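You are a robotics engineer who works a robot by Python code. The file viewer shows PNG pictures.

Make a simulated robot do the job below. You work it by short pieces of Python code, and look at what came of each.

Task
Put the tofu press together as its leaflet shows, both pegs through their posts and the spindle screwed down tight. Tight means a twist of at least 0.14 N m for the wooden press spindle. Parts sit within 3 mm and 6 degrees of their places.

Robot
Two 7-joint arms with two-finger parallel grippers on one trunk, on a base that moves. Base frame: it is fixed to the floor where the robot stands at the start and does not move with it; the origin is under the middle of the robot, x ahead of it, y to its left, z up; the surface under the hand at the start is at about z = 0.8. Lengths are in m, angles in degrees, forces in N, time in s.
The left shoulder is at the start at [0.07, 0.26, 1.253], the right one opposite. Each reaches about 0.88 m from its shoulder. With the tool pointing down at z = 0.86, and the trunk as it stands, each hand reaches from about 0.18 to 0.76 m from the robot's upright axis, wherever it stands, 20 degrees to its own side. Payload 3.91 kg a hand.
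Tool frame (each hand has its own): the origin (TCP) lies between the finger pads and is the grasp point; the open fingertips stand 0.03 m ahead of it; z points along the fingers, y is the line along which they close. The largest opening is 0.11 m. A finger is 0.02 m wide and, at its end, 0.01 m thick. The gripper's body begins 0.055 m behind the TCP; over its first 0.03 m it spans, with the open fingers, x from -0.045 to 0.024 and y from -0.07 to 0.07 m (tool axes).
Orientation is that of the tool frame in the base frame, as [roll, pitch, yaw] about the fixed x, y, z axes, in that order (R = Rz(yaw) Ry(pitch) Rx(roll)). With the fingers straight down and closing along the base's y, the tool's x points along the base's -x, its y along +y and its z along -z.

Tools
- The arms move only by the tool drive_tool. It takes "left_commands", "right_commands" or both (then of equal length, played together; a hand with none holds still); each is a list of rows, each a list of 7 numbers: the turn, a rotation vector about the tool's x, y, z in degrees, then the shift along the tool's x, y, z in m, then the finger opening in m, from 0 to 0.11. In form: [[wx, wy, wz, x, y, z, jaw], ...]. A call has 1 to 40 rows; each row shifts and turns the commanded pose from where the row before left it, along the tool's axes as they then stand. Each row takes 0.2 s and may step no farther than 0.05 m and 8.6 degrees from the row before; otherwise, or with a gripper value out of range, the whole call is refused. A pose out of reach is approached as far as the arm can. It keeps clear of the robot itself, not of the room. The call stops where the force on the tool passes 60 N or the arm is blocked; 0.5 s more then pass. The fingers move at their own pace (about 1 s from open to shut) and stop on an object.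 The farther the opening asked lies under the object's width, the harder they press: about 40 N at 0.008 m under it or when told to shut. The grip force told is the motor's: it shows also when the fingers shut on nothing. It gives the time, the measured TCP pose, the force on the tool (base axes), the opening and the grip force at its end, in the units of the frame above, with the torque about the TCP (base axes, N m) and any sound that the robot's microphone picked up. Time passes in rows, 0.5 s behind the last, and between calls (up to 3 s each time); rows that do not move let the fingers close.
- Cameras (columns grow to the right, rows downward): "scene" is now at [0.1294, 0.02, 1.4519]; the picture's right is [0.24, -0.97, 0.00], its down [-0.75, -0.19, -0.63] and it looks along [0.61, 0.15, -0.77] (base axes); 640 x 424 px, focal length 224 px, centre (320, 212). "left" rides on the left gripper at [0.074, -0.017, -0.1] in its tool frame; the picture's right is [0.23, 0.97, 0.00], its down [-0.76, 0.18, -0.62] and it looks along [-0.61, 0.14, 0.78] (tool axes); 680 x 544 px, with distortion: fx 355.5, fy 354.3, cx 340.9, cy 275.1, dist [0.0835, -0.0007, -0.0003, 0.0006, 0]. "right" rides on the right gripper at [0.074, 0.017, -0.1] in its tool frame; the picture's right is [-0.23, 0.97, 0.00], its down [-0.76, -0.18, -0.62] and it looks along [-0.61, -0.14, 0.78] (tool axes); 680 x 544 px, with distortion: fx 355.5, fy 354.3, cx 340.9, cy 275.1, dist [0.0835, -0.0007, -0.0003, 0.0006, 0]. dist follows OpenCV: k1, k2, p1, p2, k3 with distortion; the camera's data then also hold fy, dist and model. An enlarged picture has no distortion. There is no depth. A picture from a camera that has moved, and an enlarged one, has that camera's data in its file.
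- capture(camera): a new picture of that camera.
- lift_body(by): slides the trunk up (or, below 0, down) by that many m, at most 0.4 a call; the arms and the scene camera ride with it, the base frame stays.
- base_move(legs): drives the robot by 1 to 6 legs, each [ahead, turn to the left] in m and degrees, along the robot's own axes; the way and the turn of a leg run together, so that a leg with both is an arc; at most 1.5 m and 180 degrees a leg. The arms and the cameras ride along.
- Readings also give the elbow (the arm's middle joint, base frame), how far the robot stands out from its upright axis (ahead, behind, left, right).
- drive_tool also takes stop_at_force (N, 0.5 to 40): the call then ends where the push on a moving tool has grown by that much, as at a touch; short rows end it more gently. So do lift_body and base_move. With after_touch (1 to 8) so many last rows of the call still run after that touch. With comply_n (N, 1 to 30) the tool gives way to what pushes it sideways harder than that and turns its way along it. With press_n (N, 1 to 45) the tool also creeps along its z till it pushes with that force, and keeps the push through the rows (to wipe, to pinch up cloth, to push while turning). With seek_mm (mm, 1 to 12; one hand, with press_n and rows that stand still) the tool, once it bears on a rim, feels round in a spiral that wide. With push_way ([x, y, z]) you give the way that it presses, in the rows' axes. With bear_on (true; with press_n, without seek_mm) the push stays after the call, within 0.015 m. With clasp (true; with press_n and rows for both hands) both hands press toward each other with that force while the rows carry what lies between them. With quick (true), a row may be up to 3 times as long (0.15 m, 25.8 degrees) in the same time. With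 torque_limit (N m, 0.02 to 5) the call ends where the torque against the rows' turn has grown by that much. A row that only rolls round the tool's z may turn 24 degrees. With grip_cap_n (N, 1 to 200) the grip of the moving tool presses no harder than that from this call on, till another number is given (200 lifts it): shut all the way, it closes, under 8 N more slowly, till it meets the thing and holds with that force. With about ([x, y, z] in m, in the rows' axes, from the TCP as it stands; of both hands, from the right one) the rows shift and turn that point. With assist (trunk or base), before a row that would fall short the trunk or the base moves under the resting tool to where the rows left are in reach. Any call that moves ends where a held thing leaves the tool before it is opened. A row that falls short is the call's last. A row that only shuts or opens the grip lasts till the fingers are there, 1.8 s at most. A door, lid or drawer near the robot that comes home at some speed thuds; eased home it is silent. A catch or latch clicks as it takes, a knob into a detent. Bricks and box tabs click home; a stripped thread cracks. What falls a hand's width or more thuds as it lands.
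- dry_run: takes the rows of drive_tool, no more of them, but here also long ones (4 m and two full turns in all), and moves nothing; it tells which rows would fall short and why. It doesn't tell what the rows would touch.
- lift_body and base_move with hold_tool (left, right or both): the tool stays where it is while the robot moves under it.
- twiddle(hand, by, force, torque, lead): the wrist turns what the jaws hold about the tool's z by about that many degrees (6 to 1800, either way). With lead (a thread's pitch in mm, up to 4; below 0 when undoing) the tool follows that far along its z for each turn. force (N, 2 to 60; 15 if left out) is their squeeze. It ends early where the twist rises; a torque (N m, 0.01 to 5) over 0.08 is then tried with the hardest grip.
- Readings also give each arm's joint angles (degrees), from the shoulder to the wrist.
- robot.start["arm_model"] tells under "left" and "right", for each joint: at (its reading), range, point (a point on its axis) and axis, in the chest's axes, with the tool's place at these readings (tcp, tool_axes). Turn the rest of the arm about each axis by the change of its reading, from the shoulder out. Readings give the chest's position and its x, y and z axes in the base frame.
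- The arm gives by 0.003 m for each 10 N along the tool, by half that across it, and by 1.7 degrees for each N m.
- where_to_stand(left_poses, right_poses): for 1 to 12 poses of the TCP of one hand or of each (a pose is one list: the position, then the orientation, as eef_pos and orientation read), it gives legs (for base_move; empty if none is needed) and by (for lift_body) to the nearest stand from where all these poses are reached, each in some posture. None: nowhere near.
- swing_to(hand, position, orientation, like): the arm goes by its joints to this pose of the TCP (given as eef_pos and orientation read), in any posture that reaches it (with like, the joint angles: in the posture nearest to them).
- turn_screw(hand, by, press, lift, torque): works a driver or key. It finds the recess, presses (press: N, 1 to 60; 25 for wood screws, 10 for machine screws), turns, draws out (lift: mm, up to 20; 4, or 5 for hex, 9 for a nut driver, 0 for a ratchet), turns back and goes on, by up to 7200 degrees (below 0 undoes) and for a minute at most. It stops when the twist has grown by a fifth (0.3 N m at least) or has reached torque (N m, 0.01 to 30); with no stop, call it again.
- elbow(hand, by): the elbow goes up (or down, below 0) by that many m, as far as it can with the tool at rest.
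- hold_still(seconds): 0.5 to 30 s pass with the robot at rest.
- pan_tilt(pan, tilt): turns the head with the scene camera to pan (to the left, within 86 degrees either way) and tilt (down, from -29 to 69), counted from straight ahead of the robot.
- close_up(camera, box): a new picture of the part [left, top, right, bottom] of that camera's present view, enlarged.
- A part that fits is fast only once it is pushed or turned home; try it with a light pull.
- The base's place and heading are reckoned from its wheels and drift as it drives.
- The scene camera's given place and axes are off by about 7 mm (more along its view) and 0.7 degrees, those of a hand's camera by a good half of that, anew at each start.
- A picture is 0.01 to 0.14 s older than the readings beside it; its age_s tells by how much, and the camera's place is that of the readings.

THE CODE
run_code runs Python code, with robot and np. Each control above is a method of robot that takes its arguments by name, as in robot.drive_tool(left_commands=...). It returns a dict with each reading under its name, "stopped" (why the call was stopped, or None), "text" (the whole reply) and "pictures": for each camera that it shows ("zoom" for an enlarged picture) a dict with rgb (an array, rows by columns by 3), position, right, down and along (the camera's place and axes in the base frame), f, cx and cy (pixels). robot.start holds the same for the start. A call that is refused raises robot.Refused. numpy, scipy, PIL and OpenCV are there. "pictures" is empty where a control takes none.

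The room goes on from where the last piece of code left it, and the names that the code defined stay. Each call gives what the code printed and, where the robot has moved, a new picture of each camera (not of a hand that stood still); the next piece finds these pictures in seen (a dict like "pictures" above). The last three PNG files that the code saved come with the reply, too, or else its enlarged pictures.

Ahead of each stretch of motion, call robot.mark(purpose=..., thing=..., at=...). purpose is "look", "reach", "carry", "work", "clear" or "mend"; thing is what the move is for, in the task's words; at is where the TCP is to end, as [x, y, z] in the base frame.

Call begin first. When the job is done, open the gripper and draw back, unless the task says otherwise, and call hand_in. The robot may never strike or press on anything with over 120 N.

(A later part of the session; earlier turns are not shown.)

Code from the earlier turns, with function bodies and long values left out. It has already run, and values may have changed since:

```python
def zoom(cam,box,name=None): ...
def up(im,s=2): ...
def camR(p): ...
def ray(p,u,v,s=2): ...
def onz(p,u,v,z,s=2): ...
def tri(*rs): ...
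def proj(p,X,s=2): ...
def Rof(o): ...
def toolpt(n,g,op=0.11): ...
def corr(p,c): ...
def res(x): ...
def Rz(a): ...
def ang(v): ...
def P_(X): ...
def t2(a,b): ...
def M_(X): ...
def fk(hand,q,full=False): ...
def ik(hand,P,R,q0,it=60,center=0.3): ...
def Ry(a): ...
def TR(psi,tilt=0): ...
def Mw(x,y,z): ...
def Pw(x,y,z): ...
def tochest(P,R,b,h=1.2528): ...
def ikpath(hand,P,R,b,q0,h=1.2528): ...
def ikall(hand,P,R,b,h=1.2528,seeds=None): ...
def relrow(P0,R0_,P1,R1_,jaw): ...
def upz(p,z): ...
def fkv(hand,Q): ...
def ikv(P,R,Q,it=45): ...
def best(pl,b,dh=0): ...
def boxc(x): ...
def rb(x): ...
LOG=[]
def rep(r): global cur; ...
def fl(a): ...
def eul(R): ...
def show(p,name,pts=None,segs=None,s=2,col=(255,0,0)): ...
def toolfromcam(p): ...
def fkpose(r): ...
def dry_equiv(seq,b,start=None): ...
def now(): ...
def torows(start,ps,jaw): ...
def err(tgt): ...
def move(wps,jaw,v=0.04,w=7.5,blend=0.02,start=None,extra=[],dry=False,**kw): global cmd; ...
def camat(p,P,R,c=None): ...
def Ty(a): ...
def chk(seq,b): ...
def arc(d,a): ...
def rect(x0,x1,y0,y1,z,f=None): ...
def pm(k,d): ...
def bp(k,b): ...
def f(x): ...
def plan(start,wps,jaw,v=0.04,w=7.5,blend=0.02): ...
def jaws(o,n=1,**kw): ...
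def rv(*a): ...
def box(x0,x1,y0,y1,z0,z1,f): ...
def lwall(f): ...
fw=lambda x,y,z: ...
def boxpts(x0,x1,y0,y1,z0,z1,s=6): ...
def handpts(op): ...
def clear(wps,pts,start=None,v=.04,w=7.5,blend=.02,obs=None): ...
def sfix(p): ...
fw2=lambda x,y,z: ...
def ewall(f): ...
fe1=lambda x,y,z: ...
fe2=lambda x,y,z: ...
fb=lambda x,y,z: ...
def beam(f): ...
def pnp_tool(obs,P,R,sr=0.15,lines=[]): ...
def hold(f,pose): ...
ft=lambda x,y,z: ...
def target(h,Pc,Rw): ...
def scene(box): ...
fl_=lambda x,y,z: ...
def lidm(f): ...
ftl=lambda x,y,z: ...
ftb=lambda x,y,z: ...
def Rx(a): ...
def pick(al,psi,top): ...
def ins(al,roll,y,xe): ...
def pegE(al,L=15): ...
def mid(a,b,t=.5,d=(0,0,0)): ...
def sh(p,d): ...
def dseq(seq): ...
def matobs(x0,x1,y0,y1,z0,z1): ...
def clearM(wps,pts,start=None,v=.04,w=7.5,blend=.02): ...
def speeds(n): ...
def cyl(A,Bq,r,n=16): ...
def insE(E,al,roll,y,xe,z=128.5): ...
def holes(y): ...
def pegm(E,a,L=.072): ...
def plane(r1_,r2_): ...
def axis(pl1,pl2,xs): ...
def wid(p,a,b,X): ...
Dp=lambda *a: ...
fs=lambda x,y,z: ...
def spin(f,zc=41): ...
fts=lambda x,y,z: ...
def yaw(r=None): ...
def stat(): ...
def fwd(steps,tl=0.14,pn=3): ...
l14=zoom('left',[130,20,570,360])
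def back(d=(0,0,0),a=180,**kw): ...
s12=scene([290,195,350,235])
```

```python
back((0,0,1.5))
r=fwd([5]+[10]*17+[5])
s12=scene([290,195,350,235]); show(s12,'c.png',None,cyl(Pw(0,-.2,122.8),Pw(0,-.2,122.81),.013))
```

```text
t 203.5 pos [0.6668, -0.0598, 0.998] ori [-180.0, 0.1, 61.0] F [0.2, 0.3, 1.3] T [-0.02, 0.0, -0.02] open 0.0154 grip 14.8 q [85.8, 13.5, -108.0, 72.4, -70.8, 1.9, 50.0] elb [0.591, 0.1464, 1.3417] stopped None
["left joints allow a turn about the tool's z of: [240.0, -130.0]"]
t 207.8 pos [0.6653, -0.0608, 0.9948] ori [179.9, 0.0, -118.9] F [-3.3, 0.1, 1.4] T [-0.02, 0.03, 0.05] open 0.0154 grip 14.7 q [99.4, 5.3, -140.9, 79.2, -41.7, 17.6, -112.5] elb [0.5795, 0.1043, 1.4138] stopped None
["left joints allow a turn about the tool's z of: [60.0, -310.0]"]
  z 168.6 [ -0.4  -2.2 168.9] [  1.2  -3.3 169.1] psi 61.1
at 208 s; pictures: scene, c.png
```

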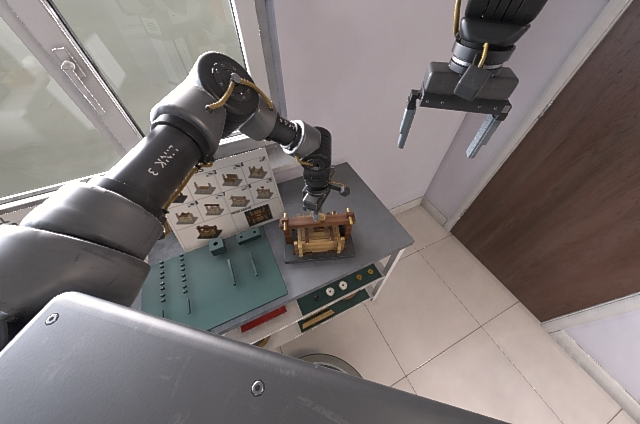

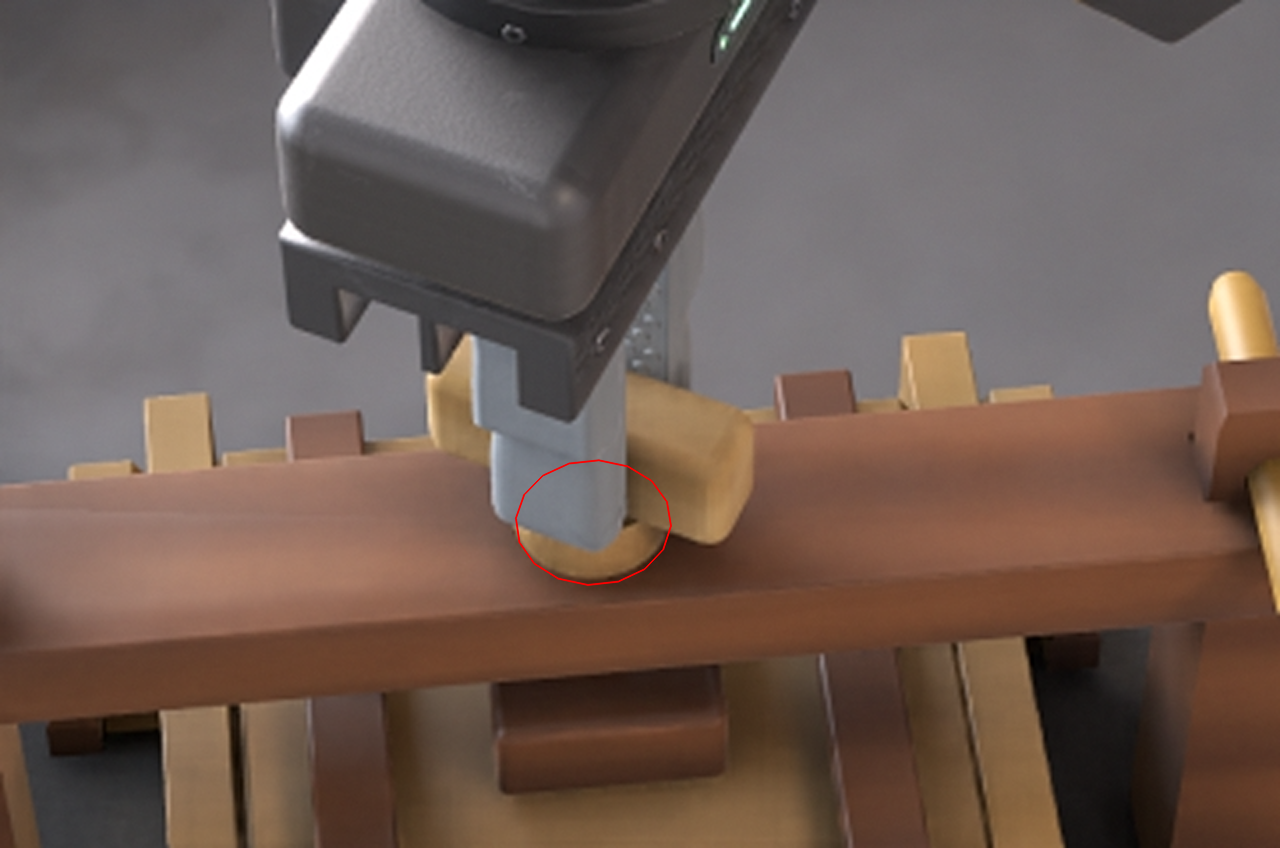

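```python
back((-.4,0.2,1.0))
r=fwd([3]+[5]*35+[2],tl=0.12)
s12=scene([290,195,350,235]); show(s12,'c.png',None,cyl(Pw(0,-.2,122.8),Pw(0,-.2,122.81),.013))
```

```text
t 213.9 pos [0.6661, -0.0602, 0.9969] ori [-179.9, 0.0, 61.0] F [0.6, 0.3, 1.9] T [0.04, -0.04, -0.02] open 0.0154 grip 14.2 q [86.0, 13.6, -108.4, 72.9, -70.5, 2.0, 50.3] elb [0.5882, 0.1457, 1.3416] stopped None
["left joints allow a turn about the tool's z of: [240.0, -120.0]"]
t 217.2 pos [0.6658, -0.0602, 0.9953] ori [-179.8, 0.1, 2.2] F [-0.2, -0.3, 0.9] T [-0.01, 0.01, -0.09] open 0.0154 grip 14.1 q [90.3, 11.9, -118.0, 74.9, -63.1, 7.3, -4.1] elb [0.5896, 0.14, 1.3643] stopped stopped in row 14 (left hand): the torque grew by the amount asked; the commanded pose is now the measured one
["left joints allow a turn about the tool's z of: [180.0, -180.0]", 'stopped in row 14 (left hand): the torque grew by the amount asked; the commanded pose is now the measured one']
  z 169.1 [ -0.8  -1.7 170.7] [  0.7  -3.  170.6] psi -177.8
at 217 s; pictures: scene, left, c.png
```

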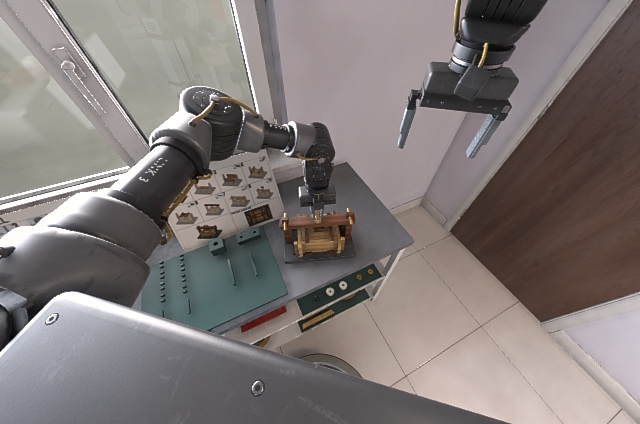

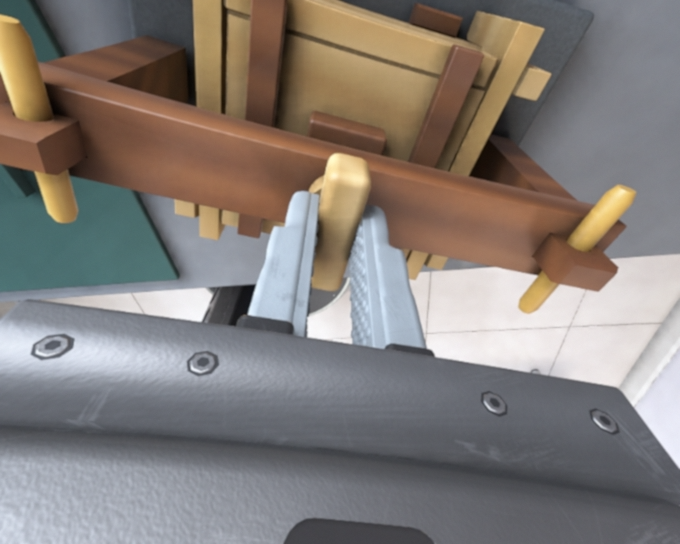

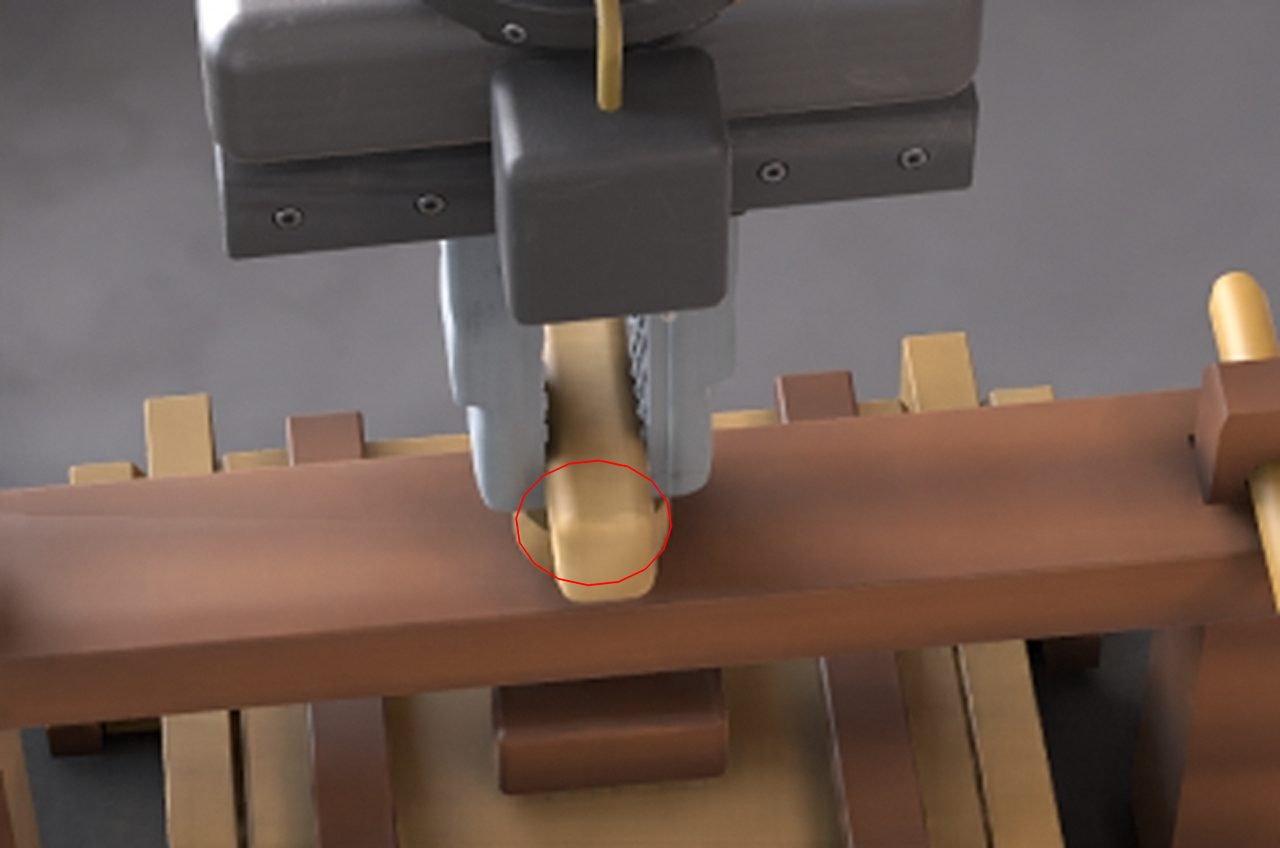

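```python
print(cur['text'] if isinstance(cur,dict) and 'text' in cur else cur)
s=scene([265,185,371,255]); show(s,'c.png',None,None)
```

```text
time: 217.2
left_eef_pos: [0.6658, -0.0602, 0.9953]
left_orientation: [-179.8, 0.1, 2.2]
left_ft_force: [-0.2, -0.3, 0.9]
left_wrist_torque: [-0.01, 0.01, -0.09]
left_opening: 0.0154
left_finger_force: 14.1
left_joint angles: [90.3, 11.9, -118.0, 74.9, -63.1, 7.3, -4.1]
left_elbow: [0.5896, 0.14, 1.3643]
right_eef_pos: [0.5167, -0.268, 1.3648]
right_orientation: [-179.9, 0.1, 161.0]
right_ft_force: [-0.5, 0.4, -0.5]
right_wrist_torque: [0.01, 0.0, 0.0]
right_opening: 0.1098
right_finger_force: 0.1
right_joint angles: [130.2, 10.0, -105.8, 88.6, -83.7, 39.7, 165.2]
right_elbow: [0.3139, -0.4076, 1.6138]
left joints allow a turn about the tool's z of: [180.0, -180.0]
trunk travel left (down, up): [-0.887, 0.053]
robot x, y, heading: [0.0645, -0.0099, -19.3]
stands out: [0.672, 0.284, 0.393, 0.365]
chest position: [0.0678, -0.0112, 1.3768]
chest axes: [[0.9454, -0.326, -0.0002], [0.326, 0.9454, -0.0001], [0.0003, 0.0001, 1.0]]
head pan, tilt: [14.0, 50.7]
stopped in row 14 (left hand): the torque grew by the amount asked; the commanded pose is now the measured one
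at 217 s; pictures: c.png
```

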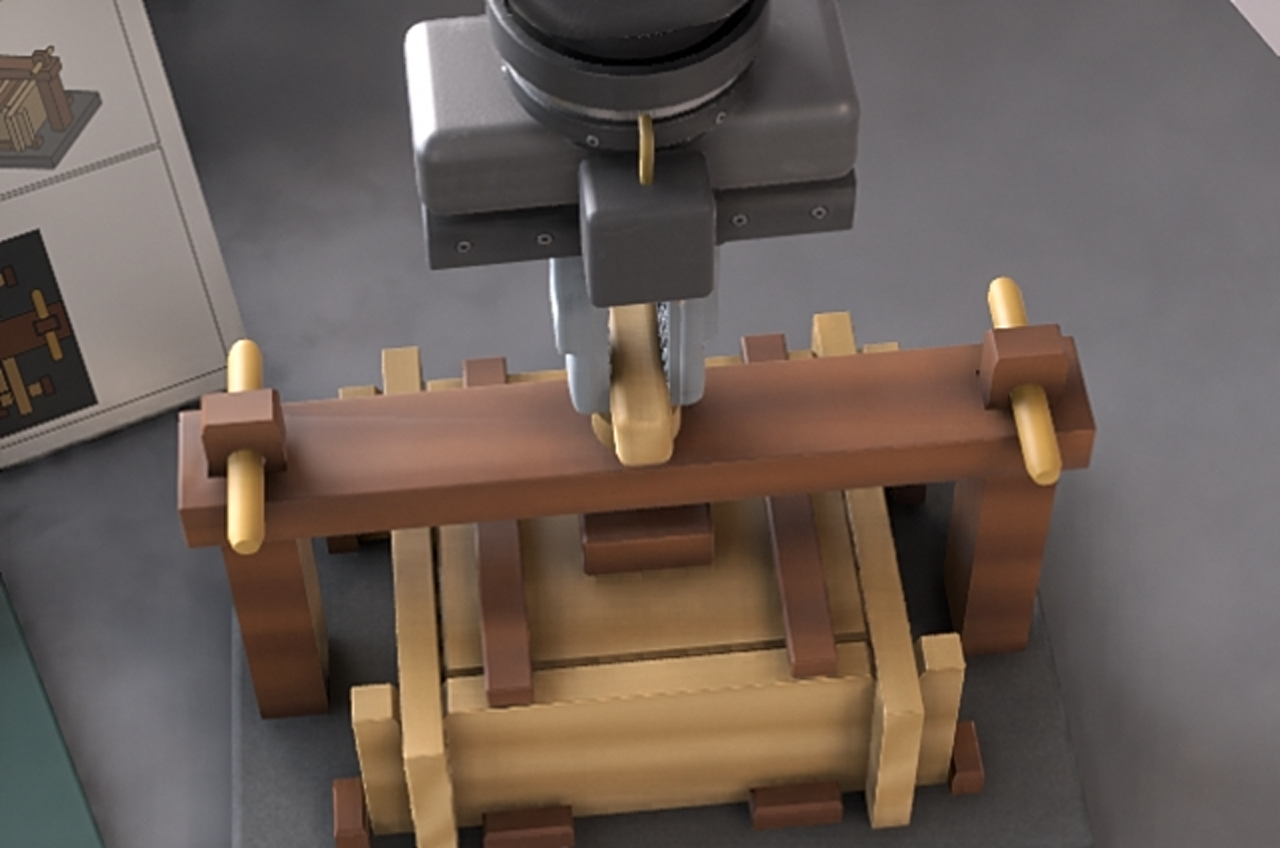

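```python
robot.mark(purpose='work',thing='press spindle',at=[0.666,-0.060,0.995])
r=fwd([1.5]*30,tl=0.26)
print(r['text'])
```

```text
t 222.8 pos [0.6661, -0.0603, 0.995] ori [180.0, 0.1, -15.3] F [0.3, 0.0, -0.3] T [0.01, -0.02, 0.07] open 0.0153 grip 14.2 q [91.5, 11.4, -121.0, 75.6, -60.4, 8.8, -20.2] elb [0.5895, 0.1361, 1.3696] stopped stopped in row 14 (left hand): the torque grew by the amount asked; the commanded pose is now the measured one
["left joints allow a turn about the tool's z of: [160.0, -200.0]", 'stopped in row 14 (left hand): the torque grew by the amount asked; the commanded pose is now the measured one']
  z 168.8 [  0.5  -2.3 170. ] [  0.7  -2.7 169.5] psi 164.7
time: 222.8
left_eef_pos: [0.6661, -0.0603, 0.995]
left_orientation: [180.0, 0.1, -15.3]
left_ft_force: [0.3, 0.0, -0.3]
left_wrist_torque: [0.01, -0.02, 0.07]
left_opening: 0.0153
left_finger_force: 14.2
left_joint angles: [91.5, 11.4, -121.0, 75.6, -60.4, 8.8, -20.2]
left_elbow: [0.5895, 0.1361, 1.3696]
right_eef_pos: [0.5168, -0.2681, 1.3648]
right_orientation: [-179.9, 0.1, 161.0]
right_ft_force: [-0.3, 0.6, -1.0]
right_wrist_torque: [0.03, 0.0, 0.01]
right_opening: 0.1098
right_finger_force: 0.0
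right_joint angles: [130.2, 10.0, -105.8, 88.6, -83.7, 39.7, 165.2]
right_elbow: [0.3139, -0.4076, 1.6138]
left joints allow a turn about the tool's z of: [160.0, -200.0]
trunk travel left (down, up): [-0.887, 0.053]
robot x, y, heading: [0.0645, -0.0099, -19.3]
stands out: [0.683, 0.284, 0.39, 0.365]
chest position: [0.0678, -0.0112, 1.3768]
chest axes: [[0.9454, -0.326, -0.0003], [0.326, 0.9454, -0.0001], [0.0003, 0.0, 1.0]]
head pan, tilt: [14.0, 50.7]
stopped in row 14 (left hand): the torque grew by the amount asked; the commanded pose is now the measured one
at 223 s; pictures: scene, left
```

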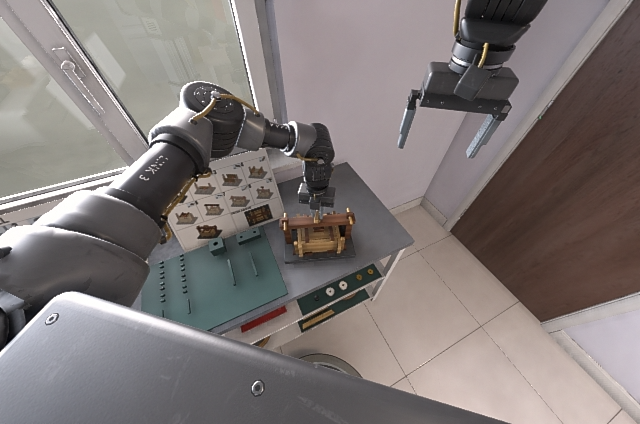

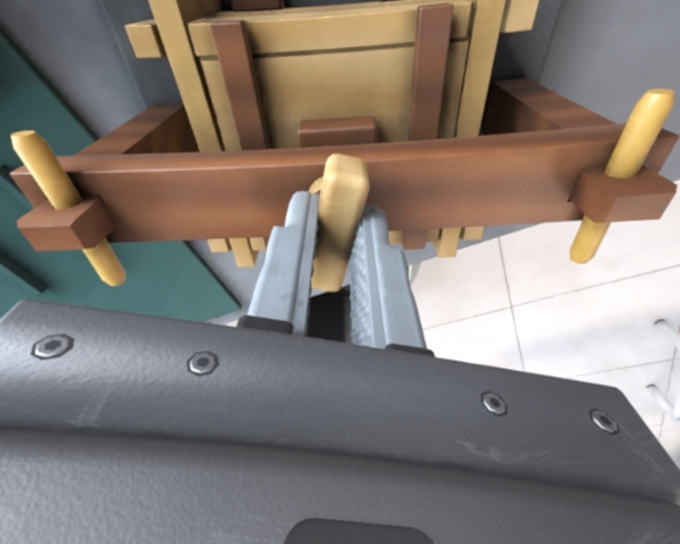

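```python
T=[]
for i in range(4):
    r=robot.hold_still(seconds=0.5); T.append(r['left_wrist_torque'])
print(T,np.mean(T,0)); print(r['text'][-400:])
```

```text
[[0.03, -0.01, 0.06], [0.0, 0.02, 0.09], [0.01, -0.02, 0.09], [0.0, 0.01, 0.09]] [0.01   0.     0.0825]
rce: 0.1
right_joint angles: [130.2, 10.0, -105.8, 88.6, -83.7, 39.7, 165.2]
right_elbow: [0.3139, -0.4076, 1.6138]
trunk travel left (down, up): [-0.887, 0.053]
robot x, y, heading: [0.0645, -0.0099, -19.3]
stands out: [0.683, 0.284, 0.39, 0.366]
chest position: [0.0676, -0.0113, 1.3769]
chest axes: [[0.9454, -0.326, -0.0001], [0.326, 0.9454, 0.0], [0.0001, 0.0, 1.0]]
head pan, tilt: [14.0, 50.7]
at 225 s; pictures: scene
```

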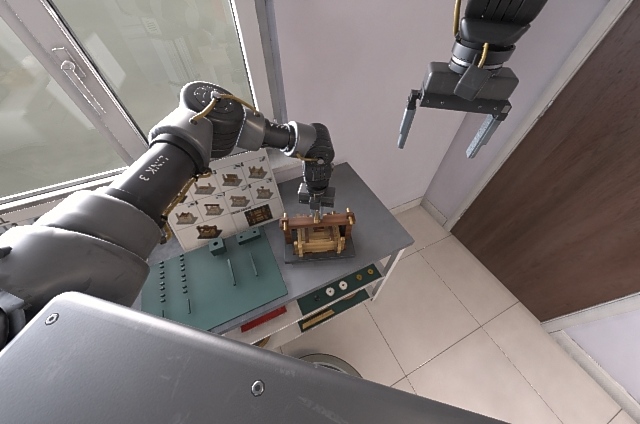

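```python
robot.mark(purpose='work',thing='press spindle',at=[0.666,-0.060,0.995])
r=fwd([1.0]*20,tl=0.14)
s=scene([265,185,371,255]); show(s,'c.png',None,None)
```

```text
t 225.8 pos [0.6662, -0.0603, 0.995] ori [179.9, 0.1, -15.3] F [-0.2, 0.7, 0.4] T [0.07, -0.03, 0.09] open 0.0153 grip 14.3 q [91.5, 11.4, -120.9, 75.5, -60.5, 8.9, -20.2] elb [0.5902, 0.1347, 1.3688] stopped stopped in row 3 (left hand): the torque grew by the amount asked; the commanded pose is now the measured one
["left joints allow a turn about the tool's z of: [160.0, -200.0]", 'stopped in row 3 (left hand): the torque grew by the amount asked; the commanded pose is now the measured one']
  z 168.8 [  0.6  -2.3 169.9] [  0.7  -3.  170. ] psi 164.7
at 226 s; pictures: scene, c.png
```

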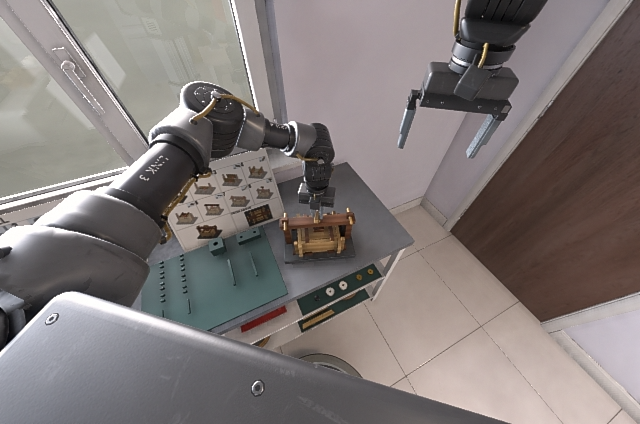

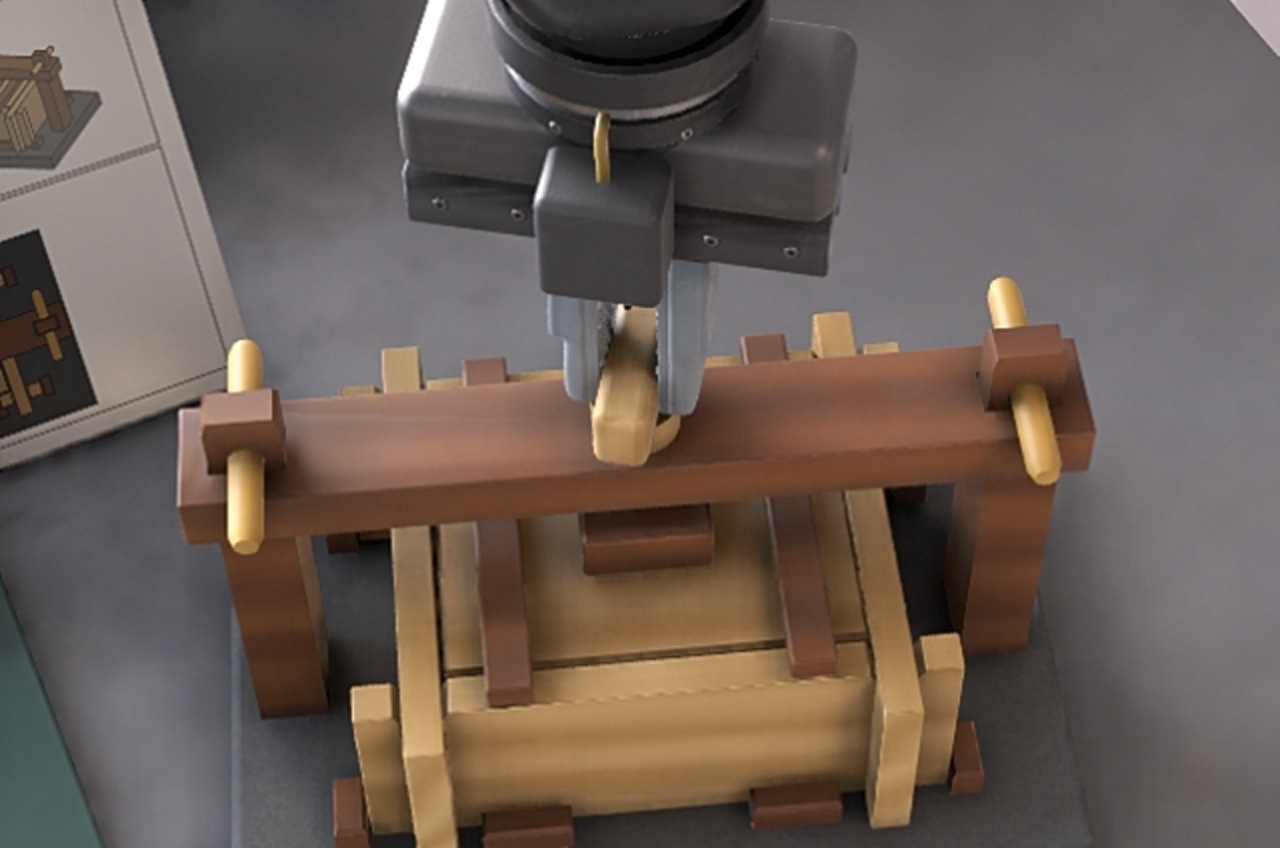

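```python
robot.mark(purpose='work',thing='press spindle',at=[0.666,-0.060,0.995])
r=rep(robot.drive_tool(left_commands=[[0,0,1.0,0,0,0,0.0]]*2+[[0,0,0,0,0,0,0.0]]*3))
```

```text
t 226.8 pos [0.6669, -0.0602, 0.9951] ori [179.9, 0.1, -16.7] F [0.0, -0.4, -0.3] T [-0.02, 0.02, 0.42] open 0.0157 grip 15.7 q [91.6, 11.3, -121.2, 75.4, -60.3, 9.1, -21.6] elb [0.5914, 0.1359, 1.37] stopped None
["left joints allow a turn about the tool's z of: [160.0, -200.0]"]
at 227 s; pictures: scene
```

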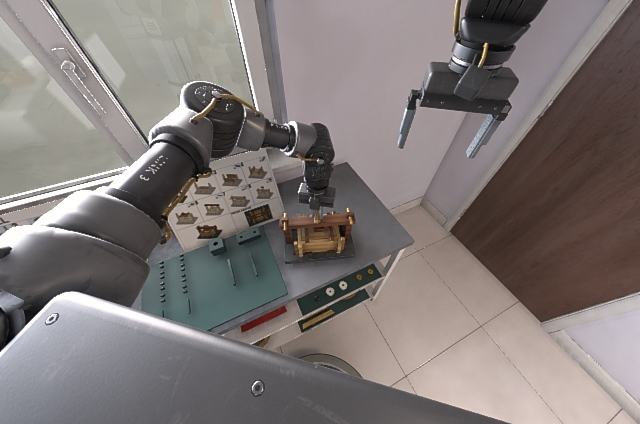

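```python
cmd=now()
end=sh(cmd,[-.08,.08,.12])
robot.mark(purpose='clear',thing='press spindle',at=[float(v) for v in end[0]])
jaws(0.04)
print(cur['text'][-300:])
cmd=now()
move([sh(cmd,[0,0,.06]),sh(cmd,[-.08,.08,.12])],0.04)
s=scene([265,185,371,255])
show(s,'c0.png',None,None)
show(s,'c.png',None,cyl(Pw(-36.1,113.8,128.2),Pw(36.1,113.8,128.2),.0035)+cyl(Pw(-36.1,-113.8,128.2),Pw(36.1,-113.8,128.2),.0035))
```

```text
t 227.6 pos [0.6671, -0.0603, 0.9946] ori [180.0, 0.2, -17.2] F [0.2, 0.1, -0.1] T [0.02, 0.0, -0.04] open 0.0393 grip 0.1 q [91.6, 11.2, -121.3, 75.3, -60.2, 9.2, -22.2] elb [0.5921, 0.1348, 1.3718] stopped None
["left joints allow a turn about the tool's z of: [160.0, -200.0]"]
 -200.0]
trunk travel left (down, up): [-0.887, 0.053]
robot x, y, heading: [0.0645, -0.0099, -19.3]
stands out: [0.684, 0.284, 0.389, 0.366]
chest position: [0.0678, -0.0113, 1.3769]
chest axes: [[0.9453, -0.3261, -0.0003], [0.3261, 0.9453, 0.0], [0.0003, -0.0001, 1.0]]
head pan, tilt: [14.0, 50.7]
t 229.7 pos [0.5876, 0.0198, 1.1145] ori [179.9, 0.1, -17.3] F [-1.0, -0.1, 0.2] T [0.0, 0.04, -0.02] open 0.0393 grip 0.1 q [106.2, 27.2, -114.4, 112.9, -69.0, 6.9, -4.5] elb [0.5861, 0.2436, 1.4602] stopped None
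["left joints allow a turn about the tool's z of: [170.0, -170.0]"]
  tool err mm [-0.41  1.73  1.81] deg [-0.02  0.01 -0.13]
at 230 s; pictures: scene, left, c0.png, c.png
```

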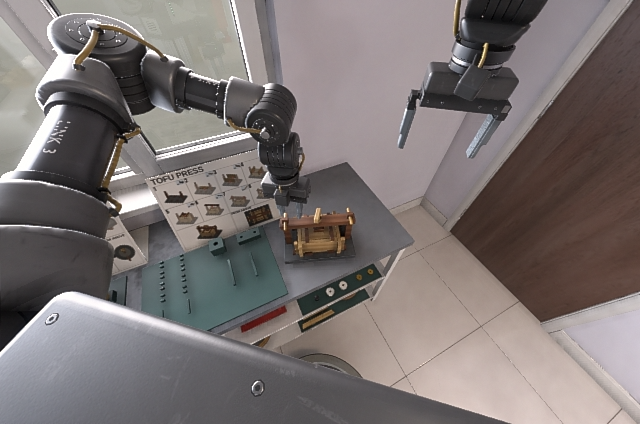

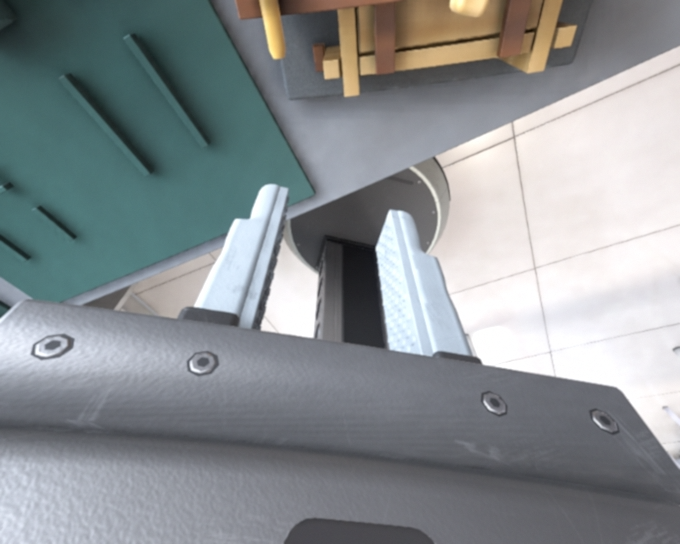

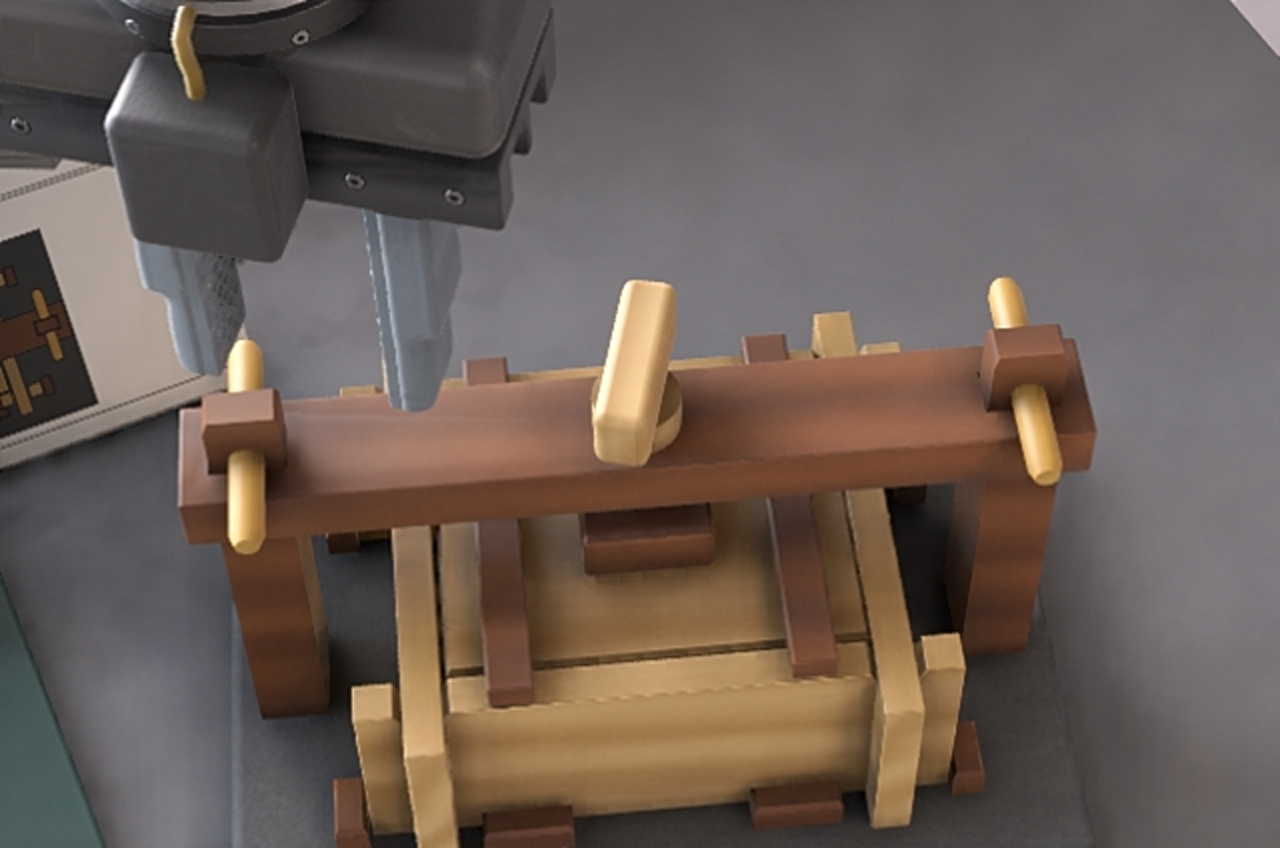

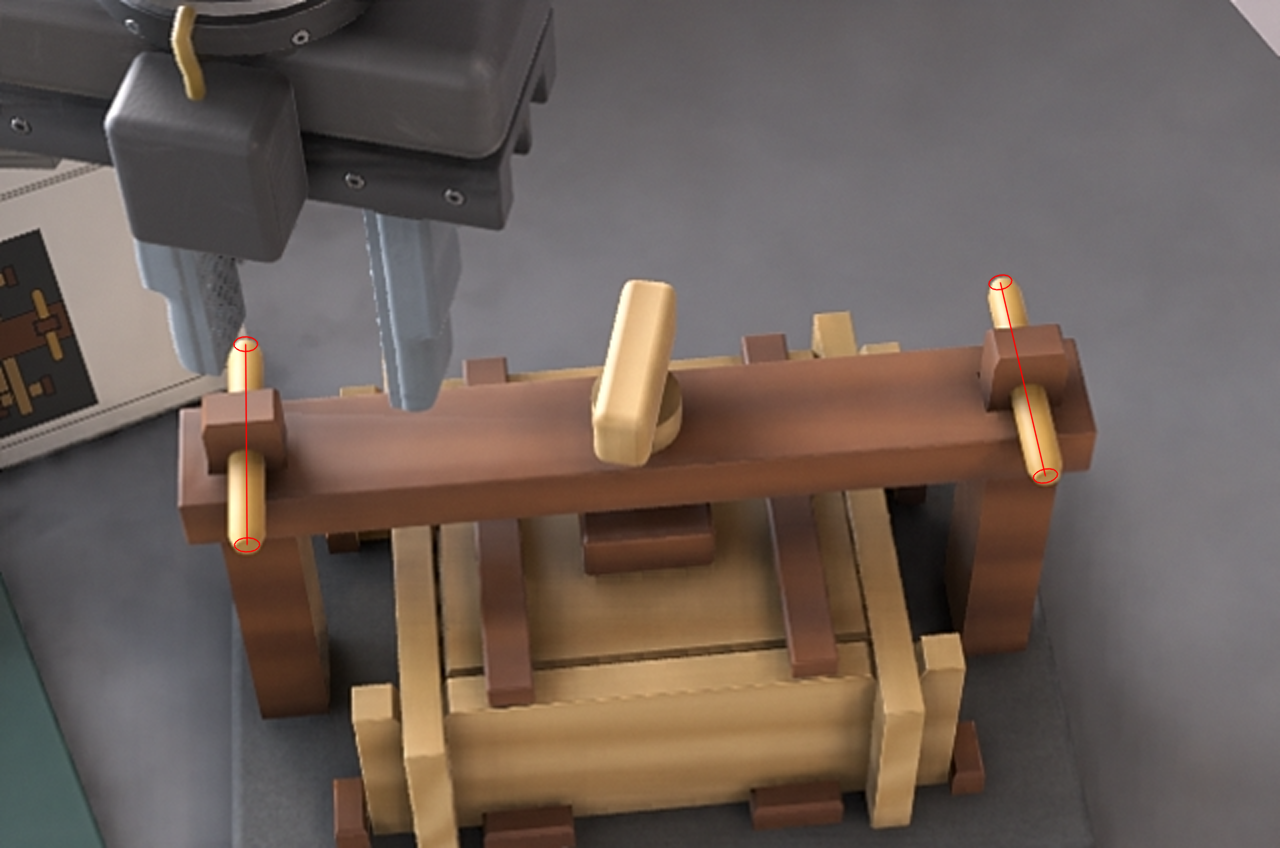

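```python
s=scene([135,140,375,300]); show(s,'d.png',None,None)
s=scene([180,185,290,258]); show(s,'e.png',None,None)
print([l.get('sound') for l in LOG[-10:]], [k for k in LOG[-1].keys()])
```

```text
[None, None, None, None, None, None, None, None, None, None] ['stopped', 'text', 'time', 'left_eef_pos', 'left_orientation', 'left_ft_force', 'left_wrist_torque', 'left_opening', 'left_finger_force', 'left_joint angles', 'left_elbow', 'right_eef_pos', 'right_orientation', 'right_ft_force', 'right_wrist_torque', 'right_opening', 'right_finger_force', 'right_joint angles', 'right_elbow', "left joints allow a turn about the tool's z of", 'trunk travel left (down, up)', 'robot x, y, heading', 'stands out', 'chest position', 'chest axes', 'head pan, tilt']
at 230 s; pictures: d.png, e.png
```

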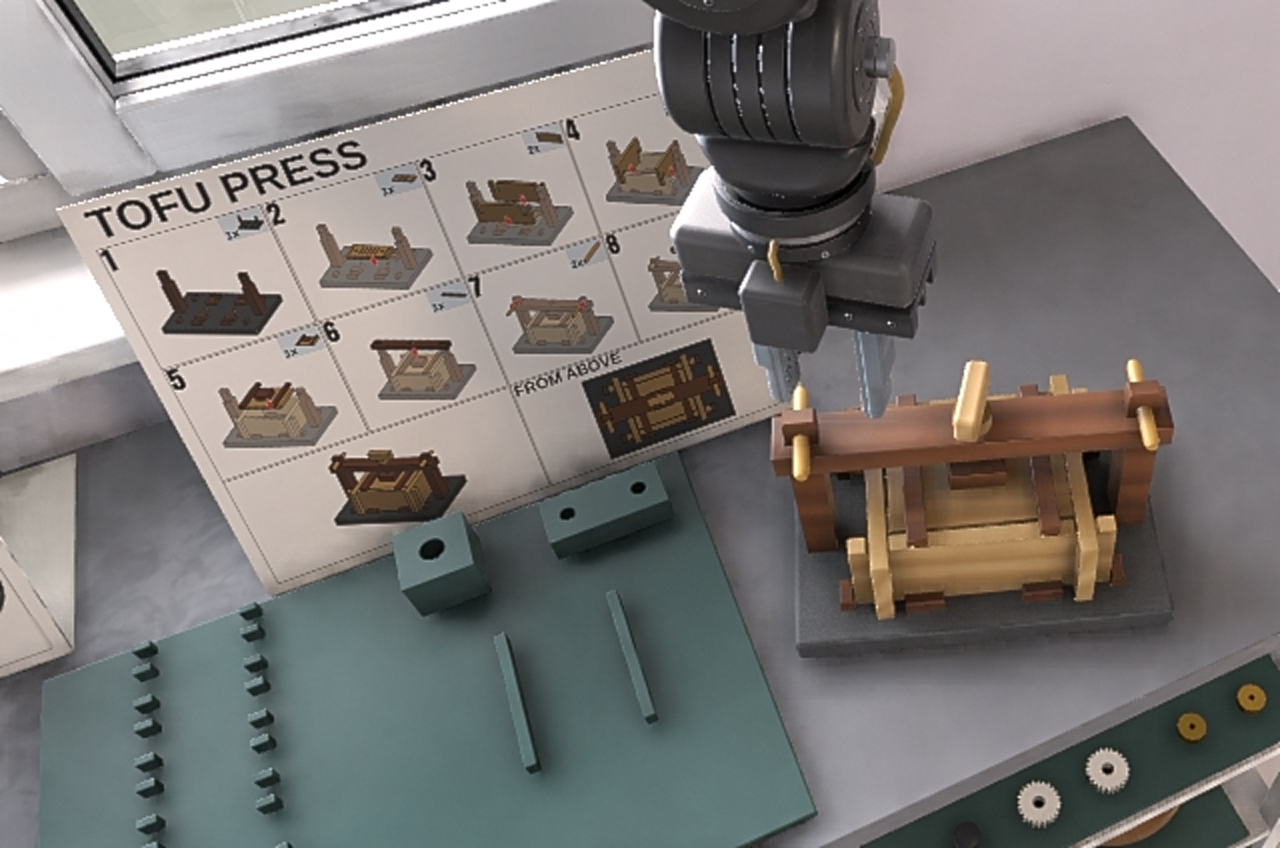

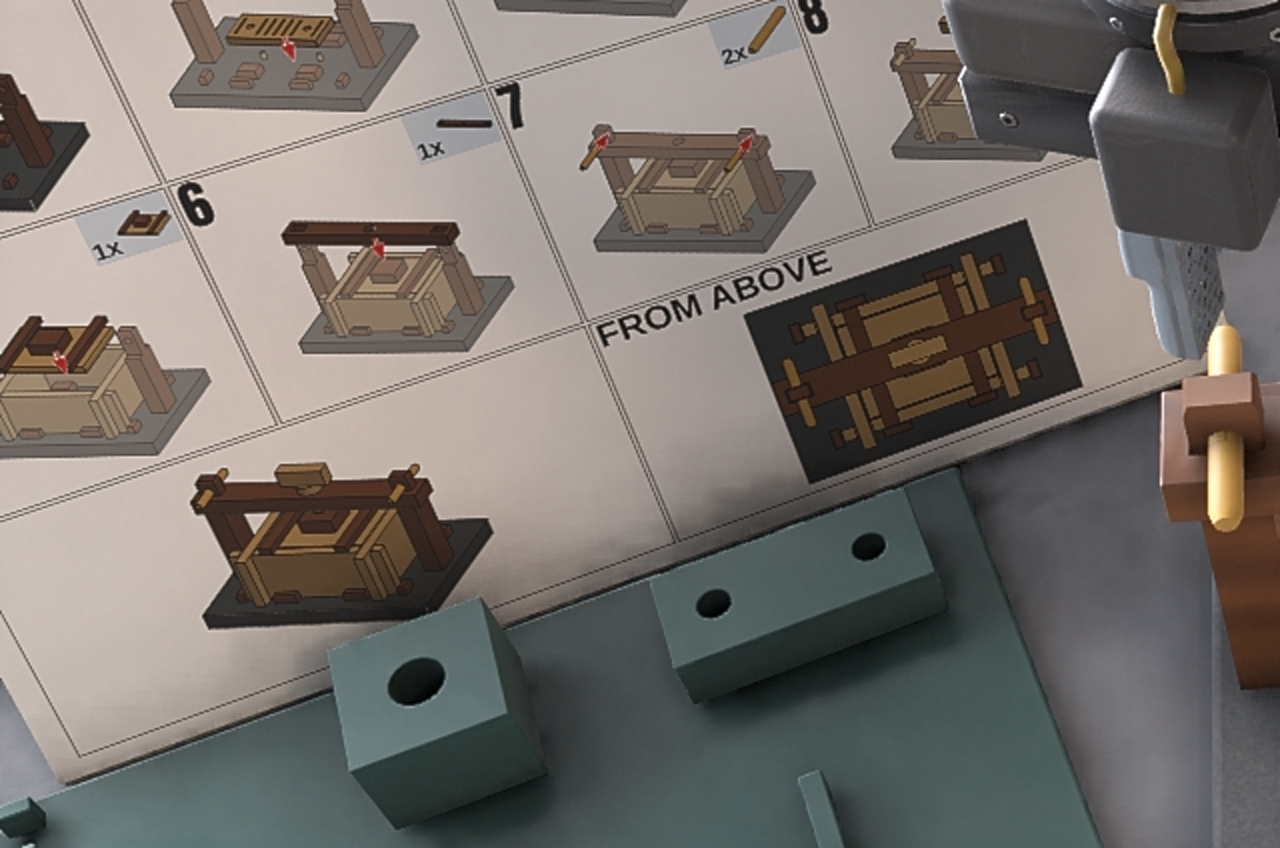

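Request:
hand_in()

```text
Handed in.
```

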